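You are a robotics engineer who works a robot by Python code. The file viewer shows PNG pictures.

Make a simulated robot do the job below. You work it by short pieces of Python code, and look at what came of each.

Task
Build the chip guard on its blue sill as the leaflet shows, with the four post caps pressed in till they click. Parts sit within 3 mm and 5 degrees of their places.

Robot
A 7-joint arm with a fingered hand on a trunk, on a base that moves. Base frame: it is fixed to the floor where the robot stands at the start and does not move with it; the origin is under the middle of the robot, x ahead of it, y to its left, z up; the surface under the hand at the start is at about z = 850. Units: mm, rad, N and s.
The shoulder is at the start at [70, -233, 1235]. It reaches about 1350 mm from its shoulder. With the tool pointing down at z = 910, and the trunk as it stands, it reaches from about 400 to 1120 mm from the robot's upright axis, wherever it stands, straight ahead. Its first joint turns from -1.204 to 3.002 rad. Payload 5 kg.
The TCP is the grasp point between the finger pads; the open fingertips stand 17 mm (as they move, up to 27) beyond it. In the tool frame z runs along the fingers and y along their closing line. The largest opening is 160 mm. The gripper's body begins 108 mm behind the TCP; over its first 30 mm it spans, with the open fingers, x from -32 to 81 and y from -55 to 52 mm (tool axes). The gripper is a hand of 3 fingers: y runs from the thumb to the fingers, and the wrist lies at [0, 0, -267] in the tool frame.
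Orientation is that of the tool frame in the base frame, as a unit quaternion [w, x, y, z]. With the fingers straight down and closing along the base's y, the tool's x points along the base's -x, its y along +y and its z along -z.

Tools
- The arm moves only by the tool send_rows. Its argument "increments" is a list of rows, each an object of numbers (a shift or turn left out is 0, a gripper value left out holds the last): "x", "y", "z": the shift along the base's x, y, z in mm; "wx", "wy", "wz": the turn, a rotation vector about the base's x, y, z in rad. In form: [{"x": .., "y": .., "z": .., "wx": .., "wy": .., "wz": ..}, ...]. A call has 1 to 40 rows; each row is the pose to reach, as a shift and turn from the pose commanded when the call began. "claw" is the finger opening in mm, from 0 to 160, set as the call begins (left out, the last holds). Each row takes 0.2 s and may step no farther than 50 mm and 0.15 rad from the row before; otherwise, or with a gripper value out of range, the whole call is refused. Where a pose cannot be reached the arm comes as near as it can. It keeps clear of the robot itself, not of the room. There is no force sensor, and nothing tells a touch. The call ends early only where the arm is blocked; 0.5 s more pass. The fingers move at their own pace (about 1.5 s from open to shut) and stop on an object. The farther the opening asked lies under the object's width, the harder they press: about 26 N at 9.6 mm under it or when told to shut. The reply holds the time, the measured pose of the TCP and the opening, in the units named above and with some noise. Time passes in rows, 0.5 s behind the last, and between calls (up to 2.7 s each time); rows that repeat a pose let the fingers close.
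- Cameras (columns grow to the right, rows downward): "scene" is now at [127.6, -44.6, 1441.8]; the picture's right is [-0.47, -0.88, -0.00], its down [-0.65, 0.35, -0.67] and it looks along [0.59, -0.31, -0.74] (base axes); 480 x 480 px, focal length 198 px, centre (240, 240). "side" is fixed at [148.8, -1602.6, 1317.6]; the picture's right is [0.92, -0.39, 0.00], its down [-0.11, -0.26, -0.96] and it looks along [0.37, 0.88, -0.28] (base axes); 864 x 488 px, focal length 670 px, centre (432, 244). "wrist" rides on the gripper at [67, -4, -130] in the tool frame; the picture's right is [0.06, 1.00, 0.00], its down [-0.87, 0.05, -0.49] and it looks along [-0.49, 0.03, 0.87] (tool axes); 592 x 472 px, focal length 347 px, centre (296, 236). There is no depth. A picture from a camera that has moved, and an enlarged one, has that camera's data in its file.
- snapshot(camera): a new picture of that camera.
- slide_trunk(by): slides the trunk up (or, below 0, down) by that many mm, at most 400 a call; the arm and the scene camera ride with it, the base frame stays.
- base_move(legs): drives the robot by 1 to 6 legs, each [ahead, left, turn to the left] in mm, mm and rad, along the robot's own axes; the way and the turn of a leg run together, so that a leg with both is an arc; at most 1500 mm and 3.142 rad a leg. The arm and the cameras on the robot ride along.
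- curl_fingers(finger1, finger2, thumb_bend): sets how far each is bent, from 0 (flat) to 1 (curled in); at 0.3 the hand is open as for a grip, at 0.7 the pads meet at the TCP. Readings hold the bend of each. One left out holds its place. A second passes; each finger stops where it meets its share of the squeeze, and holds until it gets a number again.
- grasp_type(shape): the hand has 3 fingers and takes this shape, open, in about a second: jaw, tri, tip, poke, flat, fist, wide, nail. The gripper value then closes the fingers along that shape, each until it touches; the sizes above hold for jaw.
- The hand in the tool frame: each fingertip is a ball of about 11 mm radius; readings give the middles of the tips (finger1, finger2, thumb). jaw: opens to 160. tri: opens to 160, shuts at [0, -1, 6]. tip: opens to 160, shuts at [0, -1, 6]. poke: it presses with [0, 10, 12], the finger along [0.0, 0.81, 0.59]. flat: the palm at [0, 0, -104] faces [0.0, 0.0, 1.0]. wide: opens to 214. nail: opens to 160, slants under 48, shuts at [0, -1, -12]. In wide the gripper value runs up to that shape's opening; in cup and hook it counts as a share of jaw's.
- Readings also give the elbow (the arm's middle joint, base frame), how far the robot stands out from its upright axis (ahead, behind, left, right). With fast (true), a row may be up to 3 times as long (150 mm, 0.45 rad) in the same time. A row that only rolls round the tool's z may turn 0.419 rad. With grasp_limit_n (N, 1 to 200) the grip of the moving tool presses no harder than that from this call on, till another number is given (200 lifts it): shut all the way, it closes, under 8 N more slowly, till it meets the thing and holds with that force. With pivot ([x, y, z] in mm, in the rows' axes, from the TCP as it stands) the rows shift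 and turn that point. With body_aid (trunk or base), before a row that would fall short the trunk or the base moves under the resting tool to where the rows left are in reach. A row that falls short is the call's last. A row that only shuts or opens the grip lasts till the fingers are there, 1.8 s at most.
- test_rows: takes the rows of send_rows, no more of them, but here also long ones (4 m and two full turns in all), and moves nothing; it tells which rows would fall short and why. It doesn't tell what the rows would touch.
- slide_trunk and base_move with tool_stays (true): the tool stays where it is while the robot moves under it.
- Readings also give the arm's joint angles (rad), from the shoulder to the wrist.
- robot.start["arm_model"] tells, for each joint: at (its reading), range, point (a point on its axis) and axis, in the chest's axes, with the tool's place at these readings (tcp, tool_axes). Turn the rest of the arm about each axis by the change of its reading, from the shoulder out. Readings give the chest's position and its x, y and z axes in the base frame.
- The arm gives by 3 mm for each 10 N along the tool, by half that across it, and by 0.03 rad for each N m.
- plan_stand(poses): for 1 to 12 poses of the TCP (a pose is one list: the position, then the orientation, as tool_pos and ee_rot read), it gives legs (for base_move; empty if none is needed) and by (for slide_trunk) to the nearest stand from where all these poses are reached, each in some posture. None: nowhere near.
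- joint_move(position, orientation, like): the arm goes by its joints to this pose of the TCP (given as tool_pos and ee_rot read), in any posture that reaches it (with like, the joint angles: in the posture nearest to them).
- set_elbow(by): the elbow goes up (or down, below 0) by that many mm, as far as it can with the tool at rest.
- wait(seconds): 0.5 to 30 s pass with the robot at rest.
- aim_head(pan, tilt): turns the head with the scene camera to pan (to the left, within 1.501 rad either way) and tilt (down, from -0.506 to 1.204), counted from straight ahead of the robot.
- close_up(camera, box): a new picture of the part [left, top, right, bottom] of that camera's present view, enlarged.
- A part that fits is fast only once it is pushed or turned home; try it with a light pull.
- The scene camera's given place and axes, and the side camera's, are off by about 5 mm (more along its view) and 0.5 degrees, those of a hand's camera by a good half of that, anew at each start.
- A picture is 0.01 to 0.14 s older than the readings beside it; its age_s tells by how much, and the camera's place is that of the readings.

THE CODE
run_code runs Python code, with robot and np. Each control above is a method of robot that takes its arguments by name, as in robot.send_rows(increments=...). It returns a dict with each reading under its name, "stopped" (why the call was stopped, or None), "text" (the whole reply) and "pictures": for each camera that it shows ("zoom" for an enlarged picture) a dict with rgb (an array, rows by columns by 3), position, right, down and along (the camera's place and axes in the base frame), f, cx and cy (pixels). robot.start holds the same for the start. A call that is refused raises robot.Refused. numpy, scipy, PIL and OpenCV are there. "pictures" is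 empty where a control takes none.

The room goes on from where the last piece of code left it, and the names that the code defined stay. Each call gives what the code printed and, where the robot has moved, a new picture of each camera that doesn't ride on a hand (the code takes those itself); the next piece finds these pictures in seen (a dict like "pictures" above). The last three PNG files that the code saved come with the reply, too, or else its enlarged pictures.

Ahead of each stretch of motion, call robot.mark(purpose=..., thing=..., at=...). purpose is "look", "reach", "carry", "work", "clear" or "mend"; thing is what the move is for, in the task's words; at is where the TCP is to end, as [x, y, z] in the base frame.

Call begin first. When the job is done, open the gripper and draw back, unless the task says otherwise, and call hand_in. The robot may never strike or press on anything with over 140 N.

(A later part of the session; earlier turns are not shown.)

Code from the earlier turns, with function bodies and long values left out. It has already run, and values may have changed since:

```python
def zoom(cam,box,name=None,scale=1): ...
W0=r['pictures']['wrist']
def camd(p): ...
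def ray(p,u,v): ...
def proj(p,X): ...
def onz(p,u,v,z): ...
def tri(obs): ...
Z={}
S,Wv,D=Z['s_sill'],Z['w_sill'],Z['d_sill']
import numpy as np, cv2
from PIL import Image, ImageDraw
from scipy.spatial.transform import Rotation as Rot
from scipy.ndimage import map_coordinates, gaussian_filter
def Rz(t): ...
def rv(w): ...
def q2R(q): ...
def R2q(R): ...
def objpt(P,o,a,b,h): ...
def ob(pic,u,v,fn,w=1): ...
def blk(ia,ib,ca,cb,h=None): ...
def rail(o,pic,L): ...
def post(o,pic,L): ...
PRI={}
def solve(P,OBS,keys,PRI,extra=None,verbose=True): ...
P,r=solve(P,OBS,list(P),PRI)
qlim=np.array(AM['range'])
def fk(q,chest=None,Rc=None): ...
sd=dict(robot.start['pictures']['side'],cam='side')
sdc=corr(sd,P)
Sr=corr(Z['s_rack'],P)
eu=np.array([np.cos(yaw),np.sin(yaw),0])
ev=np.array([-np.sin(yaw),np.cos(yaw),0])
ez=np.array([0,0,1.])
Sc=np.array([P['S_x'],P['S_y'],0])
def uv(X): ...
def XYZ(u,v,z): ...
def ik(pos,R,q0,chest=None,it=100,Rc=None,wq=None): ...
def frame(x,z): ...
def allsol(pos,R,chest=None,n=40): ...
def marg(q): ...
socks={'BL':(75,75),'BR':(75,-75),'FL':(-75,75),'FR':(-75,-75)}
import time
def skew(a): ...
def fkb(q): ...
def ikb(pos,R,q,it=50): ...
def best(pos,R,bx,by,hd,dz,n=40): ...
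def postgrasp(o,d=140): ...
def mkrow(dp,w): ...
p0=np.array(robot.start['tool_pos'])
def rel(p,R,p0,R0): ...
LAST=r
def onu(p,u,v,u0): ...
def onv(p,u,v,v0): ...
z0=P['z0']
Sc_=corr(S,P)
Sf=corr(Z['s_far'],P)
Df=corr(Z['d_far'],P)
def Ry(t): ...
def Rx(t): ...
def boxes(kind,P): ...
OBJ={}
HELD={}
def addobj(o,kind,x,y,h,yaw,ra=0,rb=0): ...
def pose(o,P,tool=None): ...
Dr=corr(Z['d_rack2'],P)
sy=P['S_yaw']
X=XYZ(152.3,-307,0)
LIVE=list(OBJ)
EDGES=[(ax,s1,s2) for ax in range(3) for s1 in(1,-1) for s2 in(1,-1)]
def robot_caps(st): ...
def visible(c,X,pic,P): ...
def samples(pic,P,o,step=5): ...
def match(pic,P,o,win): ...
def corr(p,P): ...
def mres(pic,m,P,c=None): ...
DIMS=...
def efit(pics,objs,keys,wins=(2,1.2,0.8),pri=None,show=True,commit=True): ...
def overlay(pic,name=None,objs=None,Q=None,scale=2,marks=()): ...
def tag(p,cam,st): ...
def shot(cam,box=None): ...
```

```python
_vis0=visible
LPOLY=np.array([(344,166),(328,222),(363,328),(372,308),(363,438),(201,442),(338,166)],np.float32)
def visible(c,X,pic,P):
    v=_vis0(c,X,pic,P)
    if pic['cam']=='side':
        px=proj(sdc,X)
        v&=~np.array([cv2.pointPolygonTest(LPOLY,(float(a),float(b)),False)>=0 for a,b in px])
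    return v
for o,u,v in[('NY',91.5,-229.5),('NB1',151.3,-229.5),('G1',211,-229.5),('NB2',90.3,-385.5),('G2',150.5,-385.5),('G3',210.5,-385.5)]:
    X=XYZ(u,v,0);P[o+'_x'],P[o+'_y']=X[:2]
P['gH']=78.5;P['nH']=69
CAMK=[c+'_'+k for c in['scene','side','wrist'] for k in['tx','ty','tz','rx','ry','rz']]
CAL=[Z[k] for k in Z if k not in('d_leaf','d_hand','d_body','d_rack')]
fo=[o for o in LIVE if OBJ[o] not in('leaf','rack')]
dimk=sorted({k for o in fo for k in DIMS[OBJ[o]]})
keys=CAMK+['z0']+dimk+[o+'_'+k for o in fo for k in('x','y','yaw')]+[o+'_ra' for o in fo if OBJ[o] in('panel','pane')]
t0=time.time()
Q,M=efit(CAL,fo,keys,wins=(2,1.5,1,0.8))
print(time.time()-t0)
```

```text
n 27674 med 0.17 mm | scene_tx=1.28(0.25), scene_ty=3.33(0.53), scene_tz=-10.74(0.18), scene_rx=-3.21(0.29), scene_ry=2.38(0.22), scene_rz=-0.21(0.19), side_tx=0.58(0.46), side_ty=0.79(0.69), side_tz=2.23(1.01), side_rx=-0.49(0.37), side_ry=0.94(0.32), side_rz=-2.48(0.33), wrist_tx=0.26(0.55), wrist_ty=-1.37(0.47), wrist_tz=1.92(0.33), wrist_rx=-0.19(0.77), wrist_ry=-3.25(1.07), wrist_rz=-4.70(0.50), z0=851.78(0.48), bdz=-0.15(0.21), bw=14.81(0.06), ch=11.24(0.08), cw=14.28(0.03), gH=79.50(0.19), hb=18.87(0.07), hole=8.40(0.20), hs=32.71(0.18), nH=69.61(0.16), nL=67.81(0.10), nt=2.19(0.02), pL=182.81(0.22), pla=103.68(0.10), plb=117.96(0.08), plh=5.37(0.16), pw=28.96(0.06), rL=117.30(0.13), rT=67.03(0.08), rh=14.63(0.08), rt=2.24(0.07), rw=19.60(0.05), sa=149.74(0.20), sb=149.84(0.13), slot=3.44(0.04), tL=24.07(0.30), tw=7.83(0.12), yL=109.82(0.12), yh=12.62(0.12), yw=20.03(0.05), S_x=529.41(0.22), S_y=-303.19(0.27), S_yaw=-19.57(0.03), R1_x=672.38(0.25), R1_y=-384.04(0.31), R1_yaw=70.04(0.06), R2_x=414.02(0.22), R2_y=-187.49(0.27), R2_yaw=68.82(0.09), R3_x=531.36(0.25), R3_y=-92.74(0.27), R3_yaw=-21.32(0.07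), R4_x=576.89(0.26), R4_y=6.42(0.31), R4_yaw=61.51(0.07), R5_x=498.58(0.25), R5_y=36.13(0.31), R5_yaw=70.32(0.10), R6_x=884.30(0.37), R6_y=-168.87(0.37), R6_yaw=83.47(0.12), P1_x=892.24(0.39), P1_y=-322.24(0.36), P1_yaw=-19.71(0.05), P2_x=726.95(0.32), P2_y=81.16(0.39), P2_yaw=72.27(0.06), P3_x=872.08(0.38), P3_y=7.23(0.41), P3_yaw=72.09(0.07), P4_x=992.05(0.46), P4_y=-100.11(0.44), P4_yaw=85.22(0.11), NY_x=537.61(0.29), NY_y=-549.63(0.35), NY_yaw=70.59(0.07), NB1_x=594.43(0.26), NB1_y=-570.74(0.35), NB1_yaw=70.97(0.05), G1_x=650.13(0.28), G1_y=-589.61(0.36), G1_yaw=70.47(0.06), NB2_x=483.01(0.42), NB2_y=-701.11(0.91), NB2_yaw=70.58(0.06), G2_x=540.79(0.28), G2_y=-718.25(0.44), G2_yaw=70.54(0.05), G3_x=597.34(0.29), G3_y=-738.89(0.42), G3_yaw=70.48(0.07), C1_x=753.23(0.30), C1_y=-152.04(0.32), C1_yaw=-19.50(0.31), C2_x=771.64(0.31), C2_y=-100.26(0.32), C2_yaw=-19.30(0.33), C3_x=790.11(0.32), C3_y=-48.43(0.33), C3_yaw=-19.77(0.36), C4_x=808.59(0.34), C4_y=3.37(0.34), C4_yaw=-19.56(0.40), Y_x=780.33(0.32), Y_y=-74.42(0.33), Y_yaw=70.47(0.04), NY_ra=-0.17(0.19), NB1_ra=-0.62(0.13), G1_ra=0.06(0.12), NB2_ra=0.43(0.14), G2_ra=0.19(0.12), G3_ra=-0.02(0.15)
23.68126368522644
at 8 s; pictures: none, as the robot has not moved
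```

```python
from scipy.interpolate import PchipInterpolator, CubicSpline
from scipy.spatial.transform import RotationSpline, Slerp
def setframe():
    global eu,ev,Sc,z0,sdc
    y=np.radians(P['S_yaw']);eu=np.array([np.cos(y),np.sin(y),0]);ev=np.array([-np.sin(y),np.cos(y),0]);Sc=np.array([P['S_x'],P['S_y'],0]);z0=P['z0'];sdc=corr(sd,P)
setframe()
CMD=[p0.copy(),np.diag([-1.,1,-1])]   # commanded pose (estimate)
def logR(R): return Rot.from_matrix(R).as_rotvec()
def ang(A,B): return np.linalg.norm(logR(A@B.T))
def path(way,start=None,v=45,w=0.135,ease=True):
    """smooth path through waypoints -> list of poses, one per row"""
    way=[start or CMD]+list(way);ps=np.array([x[0] for x in way]);Rs=[x[1] for x in way]
    d=[max(np.linalg.norm(ps[i+1]-ps[i])/v,ang(Rs[i+1],Rs[i])/w,1e-3) for i in range(len(ps)-1)];s=np.r_[0,np.cumsum(d)]
    qs=Rot.from_matrix(Rs).as_quat()
    for i in range(1,len(qs)):
        if qs[i]@qs[i-1]<0: qs[i]*=-1
    fp=PchipInterpolator(s,np.array([uv(p) for p in ps]));fq=PchipInterpolator(s,qs)
    ss=np.linspace(0,s[-1],600);pp=np.array([XYZ(*x) for x in fp(ss)]);rr=Rot.from_quat(fq(ss))
    c=np.r_[0,np.cumsum(np.maximum(np.linalg.norm(np.diff(pp,axis=0),axis=1)/v,(rr[1:]*rr[:-1].inv()).magnitude()/w)+1e-9)]
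    n=max(1,int(np.ceil(c[-1]+(1.3 if ease and c[-1]>1.5 else 0))));st=np.ones(n)
    if ease and n>=4: st[0]=0.55;st[-1]=0.4;st[-2]=0.8
    t=np.interp(np.cumsum(st)/st.sum()*c[-1],c,ss)
    return [(XYZ(*fp(x)),Rot.from_quat(fq(x)).as_matrix()) for x in t]
def test(poses):
    r=robot.test_rows(increments=[rel(p,R,*CMD) for p,R in poses]);return r['text'].split('\n')[0]
def postgrasp(o,d=140,dz=12):
    t,R=pose(o,P);return t+R[:,2]*d+ez*dz,frame(R[:,2],-ez)
LEV=frame(ez,eu);ZS=z0+P['hs']
pg,Rg=postgrasp('P1')
pre=[(pg+[0,0,100],Rg),(pg,Rg)]
def pitch(a): return frame(-eu*np.cos(a)+ez*np.sin(a),-ez*np.cos(a)+eu*np.sin(a))
for s in['BR','BL']:
    a,b=socks[s];end=(XYZ(a-12,b,ZS+140+24+12),LEV)
    for nm,w in [('direct',[(pg+[0,0,60],Rg),(XYZ(150,(b+103)/2,1070),pitch(0.8)),end]),
             ('far',[(pg+[0,0,60],Rg),(XYZ(280,50,1100),pitch(0.8)),(XYZ(250,b,1100),LEV),end]),
             ('low',[(pg+[0,0,60],Rg),(XYZ(220,80,1030),pitch(0.8)),(XYZ(180,b,1070),LEV),end])]:
        pp=path(w,(pg,Rg));print(s,nm,len(pp),test(pre+pp))
```

```text
BR direct 33 would fall short: row 19, 20, 21, 22, 23, 24, 25, 26, 30, 31, 32, 33, 34, 35 (row 19: joint 5, 7 at its end (1 is at the shoulder); short by 2.0 mm and 0.07 rad; another posture of the arm reaches the last pose; with body_aid the robot looks for a place from which the rows are in reach)
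BR far 37 would fall short: row 20, 21, 22, 23, 24, 25, 26, 31, 32, 33, 34, 35, 36, 37, 38, 39 (row 20: joint 5, 7 at its end (1 is at the shoulder); short by 4.0 mm and 0.14 rad; another posture of the arm reaches the last pose; with body_aid the robot looks for a place from which the rows are in reach)
BR low 36 would fall short: row 21, 22, 23, 24, 25, 26, 35, 36, 37, 38 (row 21: joint 5, 7 at its end (1 is at the shoulder); short by 3.0 mm and 0.14 rad; another posture of the arm reaches the last pose; with body_aid the robot looks for a place from which the rows are in reach)
BL direct 33 would fall short: row 19, 20, 21, 22, 23, 24, 25, 26, 30, 31, 32, 33, 34, 35 (row 19: joint 5, 7 at its end (1 is at the shoulder); short by 3.0 mm and 0.105 rad; another posture of the arm reaches the last pose; with body_aid the robot looks for a place from which the rows are in reach)
BL far 37 would fall short: row 20, 21, 22, 23, 24, 25, 26, 36, 37, 38, 39 (row 20: joint 5, 7 at its end (1 is at the shoulder); short by 4.0 mm and 0.122 rad; another posture of the arm reaches the last pose; with body_aid the robot looks for a place from which the rows are in reach)
BL low 36 would fall short: row 21, 22, 23, 24, 25, 26, 32, 33, 34, 35, 36, 37, 38 (row 21: joint 5, 7 at its end (1 is at the shoulder); short by 3.0 mm and 0.14 rad; another posture of the arm reaches the last pose; with body_aid the robot looks for a place from which the rows are in reach)
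at 8 s; pictures: scene, side
```

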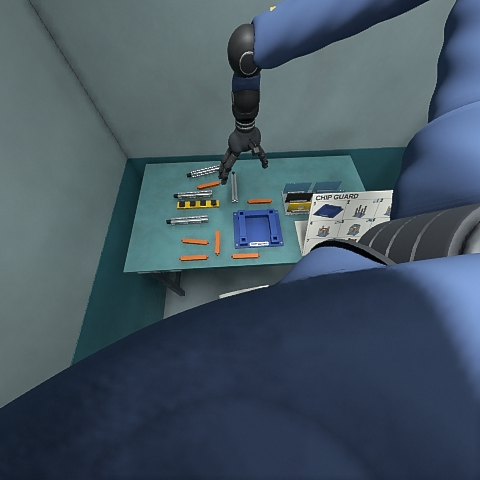

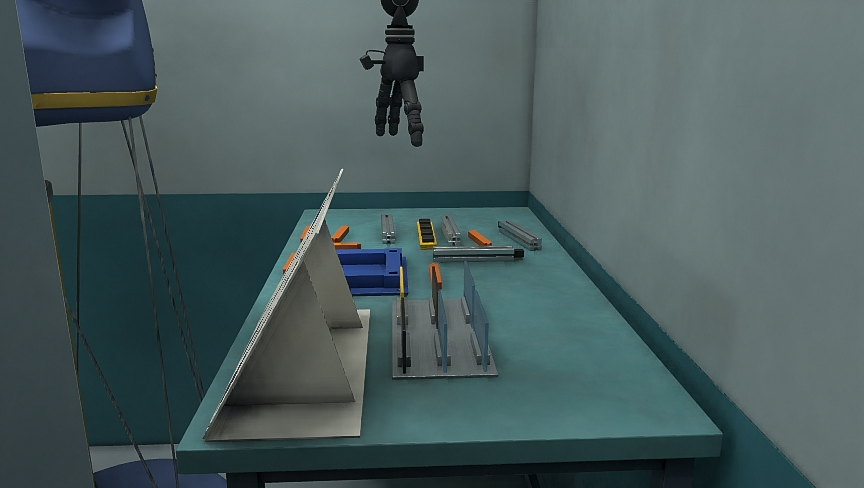

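```python
chest0=np.array(LAST['chest position']);Rc0=np.array(LAST['chest axes']).T
def ikw(pos,R,q):
    q,e=ikb(Rc0.T@(pos-chest0),Rc0.T@R,np.atleast_2d(q).astype(float),40);return q[0],e[0]
def d3(x): return np.array([x@eu,x@ev,x@ez])
qa,e=ikw(pg+[0,0,80],Rg,[1.46,0.67,-2.04,1.56,-1.03,-0.07,1.23]);print(qa,e)
a,b=socks['BR'];end=(XYZ(a-12,b,ZS+140+24+12),LEV)
qb,e=ikw(*end,[-0.42,0.64,-0.52,2.16,1.07,-0.19,1.8]);print(qb,e)
for s in np.linspace(0,1,11):
    p,R,ps,_=fk(qa+(qb-qa)*s);print(round(s,1),'tcp',uv(p).round(),'z',d3(R[:,2]),'x',d3(R[:,0]),'tenon',uv(p-164*R[:,0]).round(),'w',uv(ps[4]).round(),'el',uv(ps[3]).round())
```

```text
[ 1.56  0.71 -2.01  1.67 -1.13 -0.05  1.3 ] 7.212790210302074e-14
[-0.43  0.65 -0.51  2.25  1.08 -0.23  1.73] 4.652353697503076e-13
0.0 tcp [208. 104. 958.] z [-0.  0. -1.] x [-1.  0.  0.] tenon [372. 104. 958.] w [ 213.  103. 1319.] el [  82. -259. 1502.]
0.1 tcp [123. 229. 907.] z [-0.08  0.29 -0.95] x [-1.    0.02  0.09] tenon [286. 226. 892.] w [ 159.  124. 1250.] el [  72. -258. 1418.]
0.2 tcp [ 43. 336. 901.] z [-0.14  0.55 -0.82] x [-0.97  0.06  0.22] tenon [203. 326. 865.] w [ 102.  135. 1194.] el [  48. -263. 1337.]
0.3 tcp [-14. 416. 929.] z [-0.14  0.77 -0.62] x [-0.92  0.12  0.36] tenon [138. 396. 870.] w [  46.  136. 1148.] el [   9. -273. 1262.]
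0.4 tcp [-37. 461. 978.] z [-0.05  0.92 -0.39] x [-0.83  0.18  0.52] tenon [100. 432. 892.] w [  -9.  127. 1112.] el [ -42. -289. 1195.]
0.5 tcp [ -27.  465. 1028.] z [ 0.12  0.98 -0.18] x [-0.7   0.21  0.68] tenon [ 88. 430. 917.] w [ -61.  111. 1085.] el [-104. -309. 1140.]
0.6 tcp [   7.  426. 1066.] z [ 0.35  0.94 -0.03] x [-0.54  0.22  0.81] tenon [ 95. 390. 933.] w [-110.   86. 1063.] el [-176. -334. 1098.]
0.7 tcp [  50.  345. 1085.] z [0.59 0.8  0.06] x [-0.36  0.2   0.91] tenon [109. 313. 935.] w [-158.   53. 1048.] el [-254. -361. 1071.]
0.8 tcp [  82.  228. 1084.] z [0.81 0.58 0.08] x [-0.2   0.14  0.97] tenon [114. 204. 925.] w [-204.   14. 1038.] el [-336. -390. 1061.]
0.9 tcp [  89.   84. 1072.] z [0.95 0.31 0.05] x [-0.07  0.07  0.99] tenon [101.  72. 908.] w [-250.  -30. 1035.] el [-418. -420. 1068.]
1.0 tcp [  63.  -75. 1060.] z [ 1. -0. -0.] x [0. 0. 1.] tenon [ 63. -75. 896.] w [-295.  -78. 1039.] el [-498. -449. 1091.]
at 8 s; pictures: none, as the robot has not moved
```

```python
def follow(poses,q,sub=2):
    out=[];p,R=fk(q)[:2]
    for p2,R2 in poses:
        w=logR(R2@R.T)
        for k in range(1,sub+1):
            q,e=ikb(Rc0.T@(p+(p2-p)*k/sub-chest0),Rc0.T@rv(w*k/sub)@R,np.atleast_2d(q),6);q=q[0]
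        p,R=p2,R2;out.append((q.copy(),e[0]))
    return out
q=np.array(robot.start['joint angles']);p,R=fk(q)[:2]
print(follow([(p-[0,0,287*s],R) for s in np.linspace(0,1,15)],q)[-1],LAST['joint angles'])
def armpts(q):
    return fk(q)[2]
o=follow(path([(pg+[0,0,100],Rg),(pg,Rg)]),np.array(LAST['joint angles']));print(o[-1])
```

```text
(array([ 1.98,  0.81, -2.16,  2.13, -1.19,  0.08,  1.25]), np.float64(4.616769197401561e-12)) [1.981, 0.815, -2.164, 2.129, -1.185, 0.084, 1.25]
(array([ 1.57,  0.62, -2.22,  1.6 , -0.92, -0.02,  1.32]), np.float64(6.349734573939909e-12))
at 8 s; pictures: none, as the robot has not moved
```

```python
from math import comb
def sdbox(X,t,R,ce,h):
    d=np.abs((X-t)@R-ce)-h;return np.linalg.norm(np.maximum(d,0),axis=-1)+np.minimum(d.max(-1),0)
def obstacles(skip=()):
    O=[];RS=np.stack([eu,ev,ez],1)
    O.append((Sc,RS,[150,0,z0-20],[340,630,20]));O.append((Sc,RS,[620,0,1200],[110,1500,800]));O.append((Sc,RS,[0,760,1200],[1500,110,800]))
    O.append((Sc,RS,[-400,-1100,1000],[400,190,700]))
    O.append((Sc,RS,[-40,-403,z0+60],[45,125,60]));O.append((Sc,RS,[-35,-403,z0+140],[25,125,60]))
    for o in LIVE:
        if o in skip or o in HELD: continue
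        t,R=pose(o,P);B=boxes(OBJ[o],P);lo=np.min([np.array(c)-h for c,h,m in B],0);hi=np.max([np.array(c)+h for c,h,m in B],0)
        O.append((t,R,(lo+hi)/2,(hi-lo)/2))
    return [(t,R,np.array(c,float),np.array(h,float)) for t,R,c,h in O]
HS=np.array([[0,38,8,20],[0,-38,8,18],[0,52,-45,32],[0,-52,-45,24],[0,0,-135,58],[0,0,-195,45],[0,0,-265,55],[70,0,-140,24]],float)
def spheres(p,R,ps,held):
    L=HS if held is None else np.r_[HS,held]
    X=[p[:,None]+np.einsum('nij,kj->nki',R,L[:,:3])];r=list(L[:,3])
    s=np.linspace(0,1,6)[None,:,None];X.append(ps[:,4:5]+s*(ps[:,3:4]-ps[:,4:5]));r+=list(np.linspace(52,68,6))
    s=np.array([.15,.3,.5])[None,:,None];X.append(ps[:,3:4]+s*(ps[:,1:2]-ps[:,3:4]));r+=[70,75,80]
    return np.concatenate(X,1),np.array(r),len(L)
def clear_(X,r,O):
    D=np.min([sdbox(X,*o) for o in O],0)-r
    return D
def bodyclear(X,r):
    Xl=X-chest0
    d1=sdbox(Xl,np.zeros(3),np.eye(3),np.array([0,0,-80.]),np.array([130,110,190.]))-30
    d2=np.where(Xl[...,2]<-250,np.linalg.norm(Xl[...,:2],axis=-1)-150,1e3)
    return np.minimum(d1,d2)-r
def simb(PP,RR,q0,off):
    N,T=PP.shape[:2];q=np.tile(q0,(N,1));Qs=[];E=[]
    for t in range(T):
        q,e=ikb((PP[:,t]-off-chest0)@Rc0,Rc0.T@RR[:,t],q,3);Qs.append(q);E.append(e)
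    return np.stack(Qs,1),np.stack(E,1)
def bez(cp,T):
    n=cp.shape[1]-1;s=np.linspace(0,1,T);B=np.array([comb(n,k)*s**k*(1-s)**(n-k) for k in range(n+1)]).T
    return np.einsum('tk,nkd->ntd',B,cp)
def evalpath(PP,RR,q0,off,held,O,marg=30):
    N,T=PP.shape[:2];Qs,E=simb(PP,RR,q0,off);p,R,ps,_=fkb(Qs.reshape(-1,7));ps=ps@Rc0.T+chest0
    X,r,nl=spheres(PP.reshape(-1,3),RR.reshape(-1,3,3),ps,held)
    D=clear_(X,r,O).reshape(N,T,-1);Bc=bodyclear(X[:,:-3],r[:-3]).reshape(N,T,-1)
    m=np.minimum(Qs-qlim[:,0],qlim[:,1]-Qs)
    return Qs,E,D,Bc,m,ps.reshape(N,T,7,3)
def plan(A,B,q0,held=None,skip=(),dirA=ez,dirB=ez,mid=None,gens=30,N=120,marg=35,qend=None,seed=0,sg=1.0,lead=50,T=30):
    O=obstacles(skip);rg=np.random.default_rng(seed)
    qs=Rot.from_matrix([A[1]]+([m[1] for m in mid] if mid else [Slerp([0,1],Rot.from_matrix([A[1],B[1]]))(s).as_matrix() for s in(1/3,2/3)])+[B[1]]).as_quat()
    for i in range(1,4):
        if qs[i]@qs[i-1]<0: qs[i]*=-1
    pm=[m[0] for m in mid] if mid else [A[0]+(B[0]-A[0])*s+ez*40 for s in(1/3,2/3)]
    q0,_=ikw(fk(q0)[0],A[1],q0);off=A[0]-fk(q0)[0]
    def build(x,T):
        n=len(x);cp=np.zeros((n,6,3));cq=np.zeros((n,6,4))
        cp[:,0]=A[0];cp[:,5]=B[0];cp[:,1]=A[0]+dirA*(lead*np.exp(0.4*x[:,12:13])+20);cp[:,4]=B[0]+dirB*(lead*np.exp(0.4*x[:,13:14])+10)
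        cp[:,2]=pm[0]+70*x[:,0:3];cp[:,3]=pm[1]+70*x[:,3:6]
        cq[:,0]=cq[:,1]=qs[0];cq[:,4]=cq[:,5]=qs[3]
        for j in(0,1):
            dq=(Rot.from_rotvec(0.3*sg*x[:,6+3*j:9+3*j])*Rot.from_quat(qs[1+j])).as_quat();dq*=np.sign(dq@qs[1+j])[:,None];cq[:,2+j]=dq
        return bez(cp,T),Rot.from_quat(bez(cq,T).reshape(-1,4)).as_matrix().reshape(n,T,3,3)
    def cost(x):
        PP,RR=build(x,T);Qs,E,D,Bc,m,ps=evalpath(PP,RR,q0,off,held,O)
        dp=np.linalg.norm(np.diff(PP,axis=1),axis=2)/45;dr=np.arccos(np.clip((np.einsum('ntij,ntij->nt',RR[:,1:],RR[:,:-1])-1)/2,-1,1))/0.135
        da=np.linalg.norm(PP-PP[:,:1],axis=2)[...,None];db=np.linalg.norm(PP-PP[:,-1:],axis=2)[...,None]
        need=np.minimum(marg,np.minimum(D[:,:1]+0.3*da,D[:,-1:]+0.3*db));nl=len(HS)+(0 if held is None else len(held));need[:,:,nl:]=marg+15
        c=(0.6*dp+0.6*dr).sum(1)+np.linalg.norm(np.diff(Qs,axis=1),axis=2).sum(1)*1.0
        c+=(np.maximum(need-D,0)**2).sum((1,2))*0.02+(np.maximum(10-Bc,0)**2).sum((1,2))*0.004+(np.maximum(0.15-m,0)**2).sum((1,2))*300+np.minimum(E,50).sum(1)*0.2
        if qend is not None: c+=6*((Qs[:,-1]-qend)**2).sum(1)
        return c
    mu=np.zeros(14);C=np.eye(14);bx=mu.copy();bc=cost(mu[None])[0]
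    for g in range(gens):
        x=rg.multivariate_normal(mu,C,N);c=cost(x);i=np.argsort(c)[:N//6]
        if c[i[0]]<bc: bc=c[i[0]];bx=x[i[0]].copy()
        d=x[i]-mu;C=0.6*C+0.4*d.T@d/len(i)+1e-4*np.eye(14);mu=x[i].mean(0)
    PP,RR=build(bx[None],400)
    return retime(PP[0],RR[0])
def retime(pp,RR,v=46,w=0.14,e0=True,e1=True):
    rr=Rot.from_matrix(RR);c=np.r_[0,np.cumsum(np.maximum(np.linalg.norm(np.diff(pp,axis=0),axis=1)/v,(rr[1:]*rr[:-1].inv()).magnitude()/w)+1e-9)]
    a=[0.35,0.7] if e0 else [];b=[0.7,0.4,0.18] if e1 else []
    n=max(0,int(np.ceil(c[-1]-sum(a)-sum(b))));st=np.array(a+[1]*n+b,float)
    t=np.interp(np.cumsum(st)/st.sum()*c[-1],c,np.arange(len(c)));sl=Slerp(np.arange(len(c)),rr)
    return [(np.array([np.interp(x,np.arange(len(c)),pp[:,k]) for k in range(3)]),sl(min(x,len(c)-1)).as_matrix()) for x in t]
def check(poses,q0,A=None,held=None,skip=(),show=False):
    A=A or CMD;q0,_=ikw(fk(q0)[0],A[1],q0);off=A[0]-fk(q0)[0]
    PP=np.array([[p for p,R in poses]]);RR=np.array([[R for p,R in poses]])
    Qs,E,D,Bc,m,ps=evalpath(PP,RR,q0,off,held,obstacles(skip));nl=len(HS)+(0 if held is None else len(held))
    print('rows',len(poses),'ikerr %.1f'%E.max(),'jmargin',m[0].min(0),'arm clr %.0f hand %.0f body %.0f'%(D[0,:,nl:].min(),D[0,:,:len(HS)].min(),Bc.min()),'held',D[0,:,len(HS):nl].min(1).round() if held is not None else '','qend',Qs[0,-1])
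    if show:
        for t in range(0,len(poses),3): print(t,'tcp',uv(PP[0,t]).round(),'z',d3(RR[0,t,:,2]),'x',d3(RR[0,t,:,0]),'w',uv(ps[0,t,4]).round(),'el',uv(ps[0,t,3]).round(),'clr',D[0,t,nl:].min().round(),D[0,t,:len(HS)].min().round())
    return Qs[0,-1]
DG=120
HPOST=np.array([[x,0,12,r] for x,r in[(50,21),(15,21),(-25,21),(-65,21),(-105,21),(-135,11)]],float)
pg,Rg=postgrasp('P1',DG)
qg=check(path([(pg+[0,0,70],Rg),(pg,Rg)]),np.array(LAST['joint angles']),skip=['P1'])
def hoverpost(s): a,b=socks[s];return (XYZ(a-12,b,ZS+DG+24+10),LEV)
def midpost(pa,pb,Ra):
    return [(pa+(pb-pa)/3+ev*150+ez*120,frame(-eu+0.5*ez,ev*0.9-ez*0.5)),(pa+(pb-pa)*2/3+ev*220+ez*80,frame(ez-0.4*eu,ev+0.6*eu))]
t0=time.time();H=hoverpost('BR')
pl=plan((pg,Rg),H,qg,HPOST,['P1'],mid=midpost(pg,H[0],Rg),gens=40)
print(time.time()-t0);qe=check(pl,qg,(pg,Rg),HPOST,['P1'],True)
```

```text
rows 9 ikerr 0.0 jmargin [1.01 1.01 0.35 0.44 0.29 1.92 1.67] arm clr 234 hand -2 body 423 held  qend [ 1.57  0.61 -2.22  1.56 -0.92  0.01  1.3 ]
31.015355348587036
rows 27 ikerr 4.4 jmargin [1.01 1.04 0.36 0.2  0.   1.43 0.46] arm clr 49 hand 12 body 145 held [ 5. 11. 15. 19. 22. 26. 30. 35. 42. 49. 57. 65. 71. 71. 69. 71. 73. 67. 62. 58. 55. 52. 48. 40. 29. 16.  8.] qend [-0.14  0.87 -0.99  2.2   1.47 -0.29  1.8 ]
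0 tcp [229. 103. 891.] z [-0.02  0.03 -1.  ] x [-1.    0.02  0.02] w [ 228.   95. 1256.] el [  92. -222. 1505.] clr 230.0 12.0
3 tcp [233. 107. 925.] z [-0.15  0.29 -0.95] x [-0.95  0.21  0.22] w [ 261.   14. 1274.] el [  68. -296. 1492.] clr 197.0 39.0
6 tcp [233. 117. 964.] z [-0.21  0.52 -0.83] x [-0.78  0.42  0.46] w [ 270.  -51. 1277.] el [  39. -354. 1469.] clr 188.0 76.0
9 tcp [ 221.  118. 1008.] z [-0.13  0.69 -0.71] x [-0.51  0.57  0.65] w [ 231. -112. 1280.] el [  -7. -423. 1449.] clr 213.0 118.0
12 tcp [ 199.  104. 1044.] z [ 0.1   0.79 -0.6 ] x [-0.21  0.61  0.76] w [ 143. -170. 1273.] el [ -74. -496. 1440.] clr 162.0 140.0
15 tcp [ 171.   76. 1068.] z [ 0.4   0.77 -0.49] x [0.02 0.53 0.85] w [  30. -207. 1246.] el [-137. -547. 1441.] clr 81.0 70.0
18 tcp [ 140.   38. 1081.] z [ 0.7   0.62 -0.35] x [0.14 0.36 0.92] w [ -92. -209. 1189.] el [-164. -560. 1420.] clr 55.0 38.0
21 tcp [ 106.   -9. 1082.] z [ 0.92  0.35 -0.19] x [0.14 0.17 0.98] w [-213. -157. 1109.] el [-155. -521. 1321.] clr 123.0 77.0
24 tcp [  69.  -65. 1060.] z [ 1.    0.05 -0.03] x [0.03 0.02 1.  ] w [-290.  -87. 1042.] el [-322. -496. 1156.] clr 163.0 59.0
at 8 s; pictures: none, as the robot has not moved
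```

```python
def midpost(pa,pb,Ra):
    return [(XYZ(60,380,1100),frame(-eu+0.5*ez,ev*1.0-ez*0.3-0.3*eu)),(XYZ(30,380,1150),frame(ez-0.5*eu,ev+0.3*eu+0.2*ez))]
t0=time.time()
pl=plan((pg,Rg),H,qg,HPOST,['P1'],mid=midpost(pg,H[0],Rg),gens=45,qend=np.array([-0.43,0.65,-0.51,2.25,1.08,-0.23,1.73]),T=26)
print(time.time()-t0);qe=check(pl,qg,(pg,Rg),HPOST,['P1'],True)
print(test([(pg+[0,0,70],Rg),(pg,Rg)]+pl[:38]))
```

```text
28.967829942703247
rows 26 ikerr 8.2 jmargin [1.01 1.04 0.36 0.21 0.   1.39 0.64] arm clr 48 hand 10 body 145 held [ 3.  8. 11. 14. 16. 20. 23. 27. 33. 40. 49. 59. 68. 78. 76. 76. 78. 70. 62. 55. 48. 40. 30. 21. 14.  8.] qend [-0.14  0.87 -0.99  2.2   1.47 -0.29  1.8 ]
0 tcp [229. 104. 889.] z [-0.01  0.03 -1.  ] x [-1.    0.02  0.01] w [ 227.   95. 1254.] el [  92. -223. 1503.] clr 231.0 10.0
3 tcp [232. 109. 915.] z [-0.08  0.32 -0.94] x [-0.96  0.22  0.16] w [ 244.    2. 1261.] el [  61. -311. 1485.] clr 214.0 26.0
6 tcp [231. 114. 945.] z [-0.06  0.58 -0.81] x [-0.83  0.42  0.36] w [ 228.  -82. 1248.] el [  18. -388. 1456.] clr 204.0 51.0
9 tcp [222. 114. 986.] z [ 0.08  0.74 -0.67] x [-0.6   0.57  0.56] w [ 174. -142. 1238.] el [ -35. -454. 1437.] clr 157.0 92.0
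12 tcp [ 200.  100. 1033.] z [ 0.3   0.77 -0.56] x [-0.31  0.64  0.7 ] w [  89. -178. 1238.] el [ -90. -510. 1435.] clr 104.0 111.0
15 tcp [ 167.   68. 1068.] z [ 0.57  0.68 -0.45] x [-0.05  0.58  0.81] w [ -19. -197. 1222.] el [-138. -546. 1434.] clr 52.0 53.0
18 tcp [ 130.   23. 1080.] z [ 0.81  0.49 -0.31] x [0.1  0.41 0.91] w [-140. -186. 1158.] el [-150. -544. 1389.] clr 81.0 65.0
21 tcp [  92.  -30. 1070.] z [ 0.96  0.23 -0.14] x [0.1  0.18 0.98] w [-249. -126. 1077.] el [-192. -510. 1255.] clr 134.0 73.0
24 tcp [  65.  -72. 1044.] z [ 1.    0.02 -0.01] x [0.01 0.01 1.  ] w [-295.  -82. 1024.] el [-341. -489. 1142.] clr 150.0 56.0
would fall short: row 25, 26, 27, 28 (row 25: joint 3, 5 at its end (1 is at the shoulder); short by 10.0 mm and 1.868 rad; another posture of the arm reaches the last pose; with body_aid the robot looks for a place from which the rows are in reach)
at 8 s; pictures: scene, side
```

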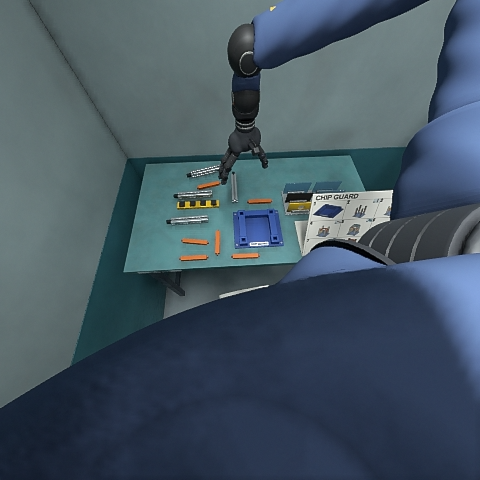

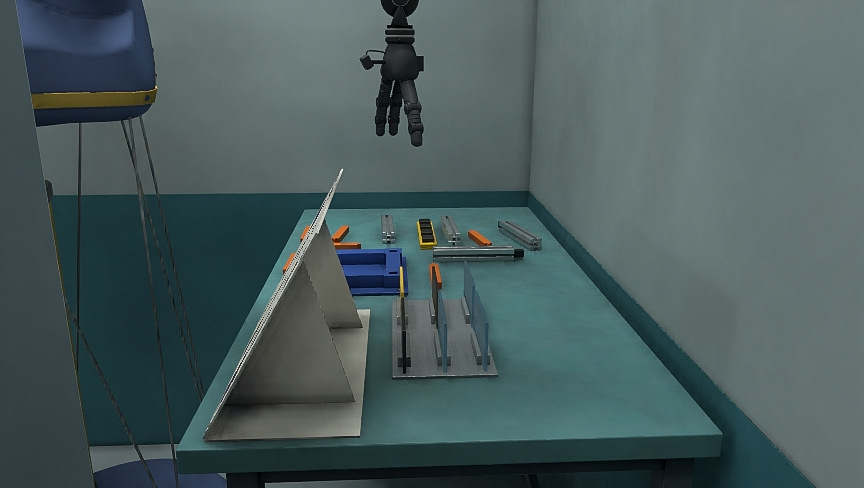

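```python
def rows(poses,base=None):
    base=base or CMD;out=[];pw=np.zeros(3)
    for p,R in poses:
        w=logR(R@base[1].T);n=np.linalg.norm(w)
        if n>1e-6:
            w2=w*(1-2*np.pi/n)
            if np.linalg.norm(w2-pw)<np.linalg.norm(w-pw): w=w2
        pw=w;out.append(mkrow(p-base[0],w))
    return out
def test(poses): return robot.test_rows(increments=rows(poses))['text'].split('\n')[0]
print(test([(pg+[0,0,70],Rg),(pg,Rg)]+pl[:38]))
def swivel(q,n,step=0.05):
    p,R=fk(q)[:2];out=[]
    prev=None
    for i in range(abs(n)):
        pp,RR,ps,ax=fk(q);J=np.r_[np.cross(ax,pp-ps).T,300*ax.T];v=np.linalg.svd(J)[2][-1]
        if prev is None:
            if (fk(q+1e-3*v)[2][3,2]-ps[3,2])*np.sign(n)<0: v=-v
        elif v@prev<0: v=-v
        prev=v;q,e=ikw(p,R,q+step*v);out.append(q)
    return out
for q in swivel(qe,-16,0.06)[1::3]:
    print('level',q,uv(fk(q)[2][3]).round());check(pl[::-1]+[(pg,Rg)],q,H,HPOST,['P1'])
```

```text
every row is in reach
level [-0.2   0.84 -0.91  2.2   1.41 -0.27  1.79] [-374. -483. 1128.]
rows 27 ikerr 0.1 jmargin [0.95 1.11 1.08 0.2  0.06 1.42 0.72] arm clr 47 hand -2 body 145 held [ 8. 14. 21. 30. 40. 48. 55. 62. 70. 78. 76. 76. 78. 68. 59. 49. 40. 33. 27. 23. 20. 16. 14. 11.  8.  3. -7.] qend [ 1.15  0.71 -1.49  1.49 -1.35 -0.3   1.08]
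level [-0.28  0.79 -0.79  2.21  1.32 -0.25  1.78] [-411. -477. 1116.]
rows 27 ikerr 0.1 jmargin [0.87 1.11 1.14 0.2  0.09 1.43 0.73] arm clr 47 hand -2 body 144 held [ 8. 14. 21. 30. 40. 48. 55. 62. 70. 78. 76. 76. 78. 68. 59. 49. 40. 33. 27. 23. 20. 16. 14. 11.  8.  3. -7.] qend [ 1.11  0.71 -1.43  1.49 -1.38 -0.33  1.07]
level [-0.35  0.73 -0.67  2.21  1.22 -0.23  1.77] [-450. -467. 1104.]
rows 27 ikerr 0.1 jmargin [0.8  1.1  1.19 0.19 0.06 1.44 0.74] arm clr 47 hand -2 body 143 held [ 8. 14. 21. 30. 40. 48. 55. 62. 70. 78. 76. 76. 78. 68. 59. 49. 40. 33. 27. 23. 20. 16. 14. 11.  8.  3. -7.] qend [ 1.08  0.7  -1.37  1.48 -1.4  -0.35  1.06]
level [-0.41  0.66 -0.56  2.22  1.12 -0.21  1.76] [-490. -452. 1092.]
rows 27 ikerr 0.1 jmargin [0.74 1.06 1.24 0.19 0.04 1.44 0.75] arm clr 47 hand -2 body 142 held [ 8. 14. 21. 30. 40. 48. 55. 62. 70. 78. 76. 76. 78. 68. 59. 49. 40. 33. 27. 23. 20. 16. 14. 11.  8.  3. -7.] qend [ 1.06  0.7  -1.33  1.48 -1.43 -0.37  1.05]
level [-0.47  0.58 -0.45  2.22  1.01 -0.19  1.74] [-530. -430. 1080.]
rows 27 ikerr 0.1 jmargin [0.69 0.99 1.28 0.19 0.02 1.44 0.77] arm clr 47 hand -2 body 142 held [ 8. 14. 21. 30. 40. 48. 55. 62. 70. 78. 76. 76. 78. 68. 59. 49. 40. 33. 27. 23. 20. 16. 14. 11.  8.  3. -7.] qend [ 1.04  0.69 -1.29  1.47 -1.45 -0.39  1.04]
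at 8 s; pictures: scene, side
```

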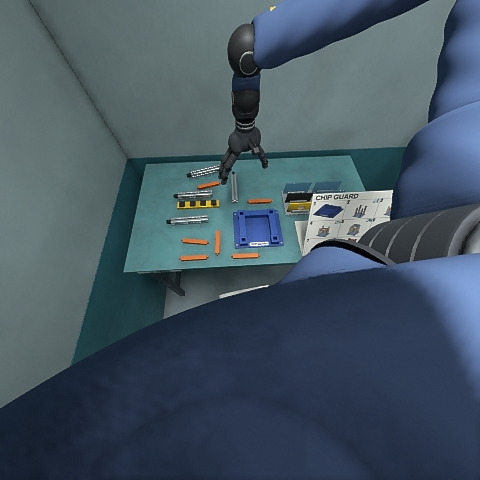

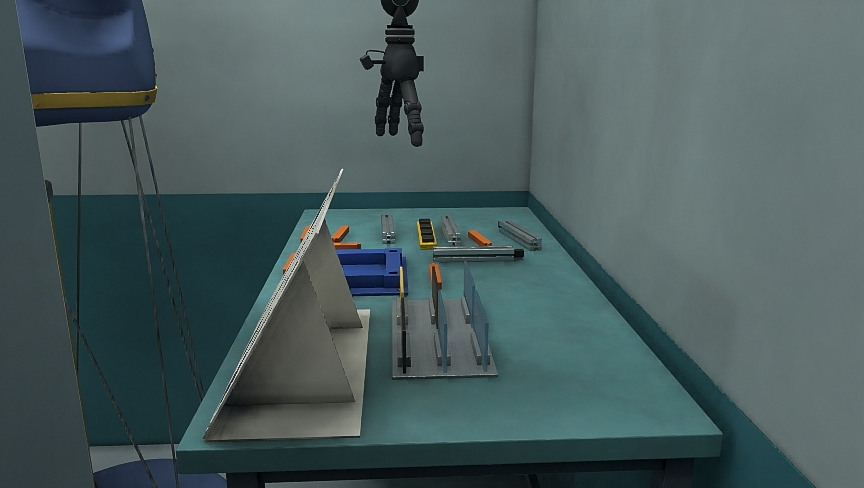

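```python
def meas(): return np.array(LAST['tool_pos'],float),q2R(LAST['ee_rot'])
def qnow(): return np.array(LAST['joint angles'],float)
def report():
    p,R=meas()
    print('t',LAST['time'],'stopped',LAST['stopped'],'| tcp uvz',uv(p),'meas-cmd',d3(p-CMD[0]),'mrad',d3(logR(R@CMD[1].T))*1e3,'| grip',LAST['grip_width'],LAST['fingertips'],'| q',qnow(),'elbow',uv(LAST['elbow']).round())
def go(poses,quiet=False,**kw):
    global LAST,chest0,Rc0
    assert len(poses)<=40
    r=robot.send_rows(increments=rows(poses),**kw);LAST=r
    CMD[0],CMD[1]=np.array(poses[-1][0],float),np.array(poses[-1][1],float)
    chest0=np.array(LAST['chest position']);Rc0=np.array(LAST['chest axes']).T
    if r['stopped'] or 'short' in r['text'] or 'block' in r['text']: print(r['text']);raise RuntimeError('stopped')
    if not quiet: report()
def mark(purpose,thing,p): robot.mark(purpose=purpose,thing=thing,at=[round(float(x),1) for x in p])
def dense(way,start=None,n=300):
    way=[start or CMD]+list(way);ps=np.array([uv(x[0]) for x in way]);Rs=[x[1] for x in way]
    d=[max(np.linalg.norm(ps[i+1]-ps[i])/45,ang(Rs[i+1],Rs[i])/0.135,1e-3) for i in range(len(ps)-1)];s=np.r_[0,np.cumsum(d)]
    qs=Rot.from_matrix(Rs).as_quat()
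    for i in range(1,len(qs)):
        if qs[i]@qs[i-1]<0: qs[i]*=-1
    ss=np.linspace(0,s[-1],n)
    return np.array([XYZ(*x) for x in PchipInterpolator(s,ps)(ss)]),Rot.from_quat(PchipInterpolator(s,qs)(ss)).as_matrix()
def path(way,start=None,**kw): return retime(*dense(way,start),**kw)
CMD[0],CMD[1]=np.array([638.6,-272.2,1144.6]),np.diag([-1.,1,-1])
pg,Rg=postgrasp('P1',DG)
hov=(pg+ez*45,Rg)
pp=path([(pg+ez*110-eu*15,Rg),hov]);check(pp,qnow(),skip=['P1'])
mark('reach','post',pg)
go(pp,claw=48)
w=shot('wrist');overlay(w,'a.png')
```

```text
rows 9 ikerr 0.0 jmargin [1.   1.03 0.35 0.42 0.29 1.92 1.62] arm clr 236 hand 43 body 417 held  qend [ 1.63  0.63 -2.21  1.61 -0.97  0.02  1.32]
t 11.0 stopped None | tcp uvz [226.06 105.63 923.2 ] meas-cmd [-2.18  1.74 -0.06] mrad [ 0.34 -1.97 -1.72] | grip 47.3 [[14.4, 33.8, 6.6], [-15.1, 33.3, 6.6], [0.1, -35.9, 4.4]] | q [ 1.62  0.63 -2.2   1.62 -0.97  0.01  1.32] elbow [  93. -222. 1528.]
at 11 s; pictures: scene, side, a.png
```

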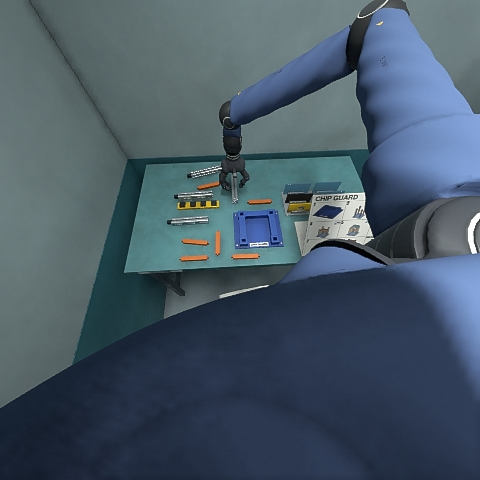

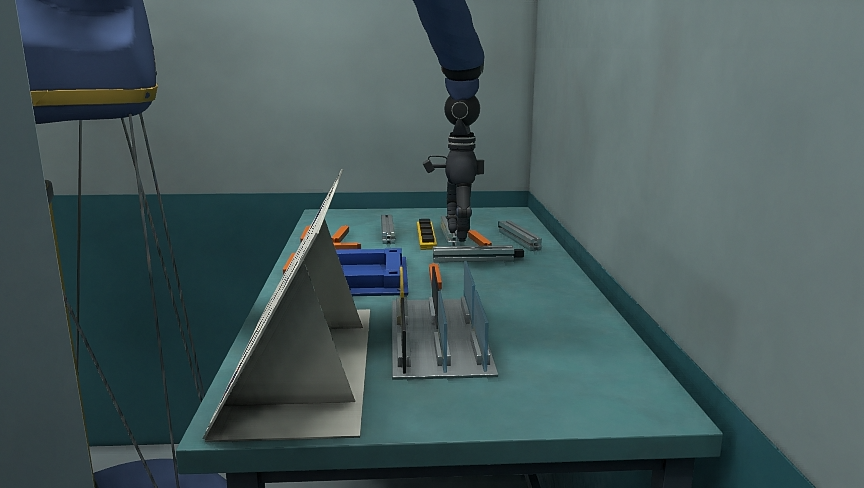

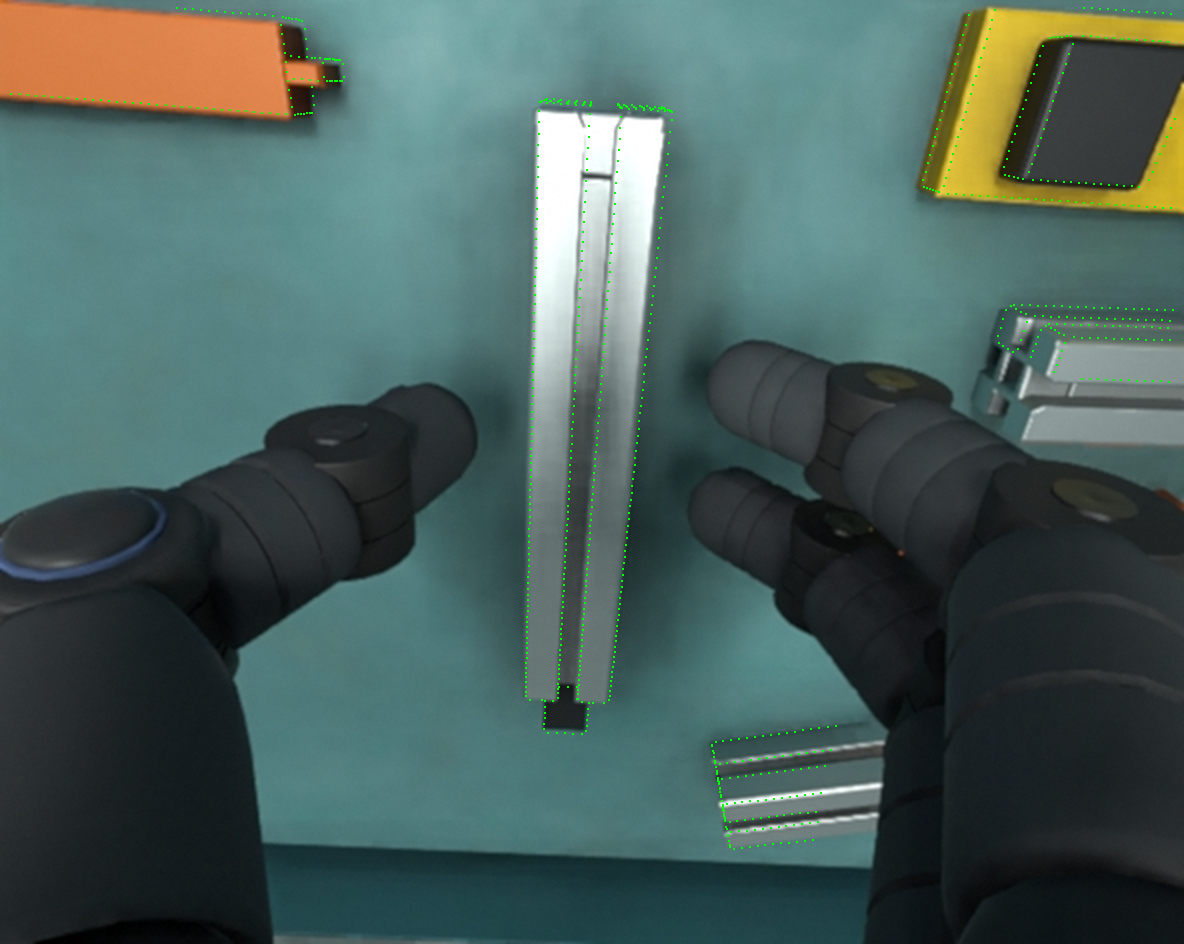

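```python
def camT(p):
    U,_,Vt=np.linalg.svd(np.stack([p['right'],p['down'],p['along']],1));return np.array(p['position'],float),U@Vt
def mount(p,tool):
    t,R=camT(p);return tool[1].T@(t-tool[0]),tool[1].T@R
ms=[mount(W0,(np.array(robot.start['tool_pos']),q2R(robot.start['ee_rot']))),mount(w,meas())]
for t,R in ms: print(t,(R*1000).ravel())
w2=shot('wrist');print(w['position'],w2['position'],w['along']*1000,w2['along']*1000)
r=robot.snapshot(camera='wrist');print(r['text'],r['taken'])
```

```text
[  66.76   -4.   -130.17] [  62.06 -868.39 -491.99  998.07   53.55   31.36   -0.89 -492.99  870.04]
[  65.2    -4.72 -129.93] [  62.26 -869.84 -489.39  998.06   54.18   30.67   -0.16 -490.35  871.53]
[ 714.6 -261.7 1053. ] [ 714.6 -261.7 1053. ] [ 472.5 -137.3 -870.6] [ 472.5 -137.3 -870.6]
taken
at 11 s; pictures: none, as the robot has not moved
```

```python
pB=dict(position=np.array([572.3,-276.7,1274.7]),along=np.array([.4895,.0323,-.8715]),right=np.array([-.0621,.9981,.0021]));pB['down']=np.cross(pB['along'],pB['right'])
ms=[ms[0],mount(pB,(np.array([638.4,-272.1,1145.1]),q2R([-0.001,0,1,0.001])))]
for t,R in ms: print(t,(R*1000).ravel())
MT=np.mean([m[0] for m in ms],0);MR=Rot.from_matrix([m[1] for m in ms]).mean().as_matrix()
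def toolof(p):
    t,R=camT(p);Rt=R@MR.T;return t-Rt@MT,Rt
NOW=None
def settle():
    global NOW
    p=robot.snapshot(camera='wrist')['pictures']['wrist'];NOW=toolof(p);return tag(p,'wrist',LAST)
def tag(p,cam,st):
    p['cam']=cam;p['objs']=list(LIVE);p['tool']=NOW;st=dict(st,tool_pos=NOW[0],ee_rot=R2q(NOW[1]));p['caps']=robot_caps(st);return p
def robot_caps(st):
    tp,tR=np.array(st['tool_pos']),q2R(st['ee_rot']);C=[]
    for i,t in enumerate(st['fingertips']):
        t=np.array(t);s=-1 if i==2 else 1
        base=np.array([t[0]*1.1,s*36,-112]);mid=np.array([t[0],s*(0.55*abs(t[1])+42),-52]);m2=t+[0,s*9,-20]
        for a,b,r in[(t,m2,13.5),(m2,mid,18),(mid,base,21)]: C.append((tp+tR@a,tp+tR@b,r,0))
    C.append((tp+tR@[0,0,-150],tp+tR@[0,0,-270],56,1));C.append((tp+tR@[60,0,-140],tp+tR@[72,0,-150],24,1))
    ps=fk(np.array(st['joint angles']),np.array(st['chest position']),np.array(st['chest axes']).T)[2]
    C+=[(ps[5],ps[4],55,1),(ps[4],ps[3],65,1),(ps[3],ps[1],95,1)]
    return C
def meas(): return NOW
def report():
    p,R=NOW
    print('t',LAST['time'],'| tcp uvz',uv(p),'now-cmd',d3(p-CMD[0]),'mrad',d3(logR(R@CMD[1].T))*1e3,'| grip',LAST['grip_width'],LAST['fingertips'],'| q',qnow(),'elbow',uv(LAST['elbow']).round())
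def go(poses,quiet=False,**kw):
    global LAST,chest0,Rc0,WP
    assert len(poses)<=40
    r=robot.send_rows(increments=rows(poses),**kw);LAST=r
    CMD[0],CMD[1]=np.array(poses[-1][0],float),np.array(poses[-1][1],float)
    chest0=np.array(LAST['chest position']);Rc0=np.array(LAST['chest axes']).T
    if r['stopped'] or 'short' in r['text'] or 'block' in r['text']: print(r['text']);raise RuntimeError('stopped')
    if not quiet: WP=settle();report()
def zat(cam,X,half):
    """enlarged picture round the point X; half = half height of the box in px of the full picture"""
    full={'wrist':(592,472),'side':(864,488),'scene':(480,480)}[cam]
    p=robot.snapshot(camera=cam)['pictures'][cam];p['cam']=cam;x,y=proj(corr(p,P),X);hw=half*full[0]/full[1]
    x=np.clip(x,hw,full[0]-hw);y=np.clip(y,half,full[1]-half)
    return shot(cam,[x-hw,y-half,x+hw,y+half])
WP=settle();report()
new=[WP,shot('wrist',[0,0,296,236]),shot('wrist',[296,0,592,236]),shot('wrist',[148,20,444,256]),shot('wrist',[200,220,496,456])]
CAL+=new
WK=[k for k in CAMK if k.startswith('wrist')]
efit(new,fo,WK,wins=(3,2,1));
keys=CAMK+['z0']+dimk+[o+'_'+k for o in fo for k in('x','y','yaw')]+[o+'_ra' for o in fo if OBJ[o] in('panel','pane')]
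Q,M=efit(CAL,fo,keys,wins=(1.5,1,0.8),show=False);setframe()
print({k:round(P[k],2) for k in CAMK+['z0','S_x','S_y','S_yaw','P1_x','P1_y','P1_yaw','sa','sb','pw','pL']})
tips=[NOW[0]+NOW[1]@np.array(t) for t in LAST['fingertips']]
overlay(WP,'a.png',marks=tips,scale=1.5)
hs=zat('side',NOW[0],41);overlay(hs,'b.png',marks=tips,scale=1.2)
```

```text
[  66.76   -4.   -130.17] [  62.06 -868.39 -491.99  998.07   53.55   31.36   -0.89 -492.99  870.04]
[  66.36   -4.34 -129.48] [  62.1  -868.83 -491.2   998.07   54.07   30.55    0.02 -492.15  870.51]
t 11.0 | tcp uvz [227.09 105.03 923.14] now-cmd [-1.16  1.14 -0.12] mrad [-0.09  0.56 -1.55] | grip 47.3 [[14.4, 33.8, 6.6], [-15.1, 33.3, 6.6], [0.1, -35.9, 4.4]] | q [ 1.62  0.63 -2.2   1.62 -0.97  0.01  1.32] elbow [  93. -222. 1528.]
n 2690 med 0.22 mm | wrist_tx=0.59(0.25), wrist_ty=-2.06(0.17), wrist_tz=0.52(0.11), wrist_rx=-1.71(0.69), wrist_ry=-0.53(1.16), wrist_rz=-3.47(0.59)
{'scene_tx': 1.5, 'scene_ty': 4.17, 'scene_tz': -10.64, 'scene_rx': -2.55, 'scene_ry': 2.48, 'scene_rz': 0.03, 'side_tx': 1.0, 'side_ty': 2.3, 'side_tz': 0.75, 'side_rx': -0.12, 'side_ry': 0.97, 'side_rz': -2.98, 'wrist_tx': 1.47, 'wrist_ty': -1.73, 'wrist_tz': 1.02, 'wrist_rx': -1.3, 'wrist_ry': -6.72, 'wrist_rz': -6.3, 'z0': 850.71, 'S_x': 529.54, 'S_y': -303.66, 'S_yaw': -19.59, 'P1_x': 893.08, 'P1_y': -322.91, 'P1_yaw': -19.75, 'sa': 149.86, 'sb': 150.0, 'pw': 29.09, 'pL': 182.94}
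at 11 s; pictures: a.png, b.png
```

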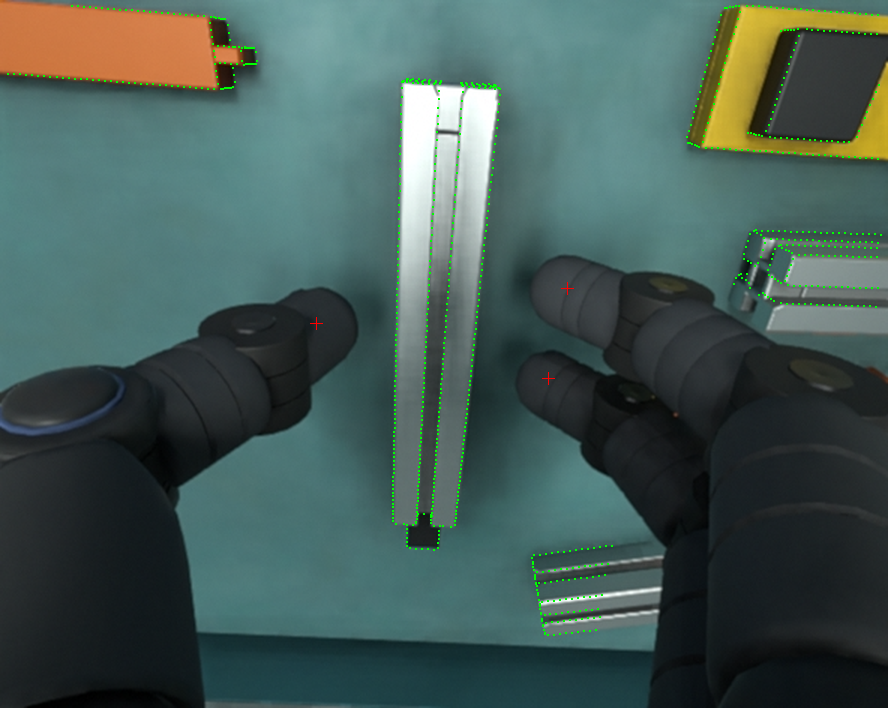

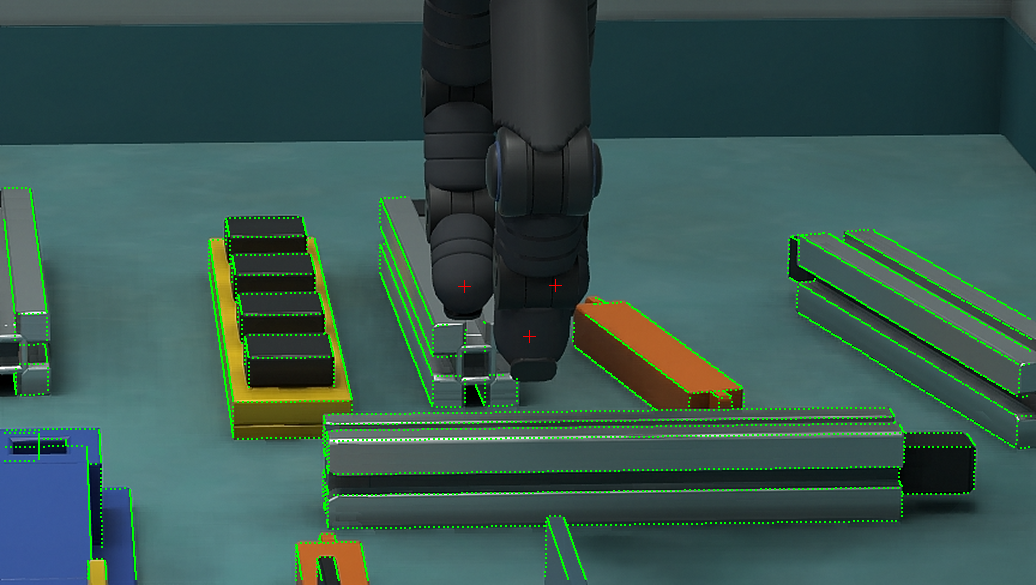

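```python
def aim(p,R):
    """command that brings the measured tool to p,R"""
    return CMD[0]+(p-NOW[0]),R@NOW[1].T@CMD[1]
def line(B,n,A=None,prof=None):
    A=A or CMD;w=logR(B[1]@A[1].T)
    s=np.array(prof) if prof is not None else np.sin(np.linspace(0,np.pi/2,n+1)[1:])
    return [(A[0]+(B[0]-A[0])*x,rv(w*min(1,x*1.6))@A[1]) for x in s]
pg,Rg=postgrasp('P1',DG,6.0)
B=aim(pg,Rg)
mark('reach','post',pg)
go(line(B,4));print('err',d3(NOW[0]-pg))
overlay(WP,'a.png',scale=1.5)
```

```text
t 12.0 | tcp uvz [227.93 104.06 870.38] now-cmd [-2.17  1.09 -0.99] mrad [-1.86  1.9  -3.91] | grip 47.2 [[14.4, 33.8, 6.6], [-15.1, 33.3, 6.6], [0.1, -35.9, 4.4]] | q [ 1.53  0.62 -2.17  1.55 -0.95 -0.02  1.28] elbow [  89. -214. 1486.]
err [-1.01 -0.05 -0.87]
at 12 s; pictures: scene, side, a.png
```

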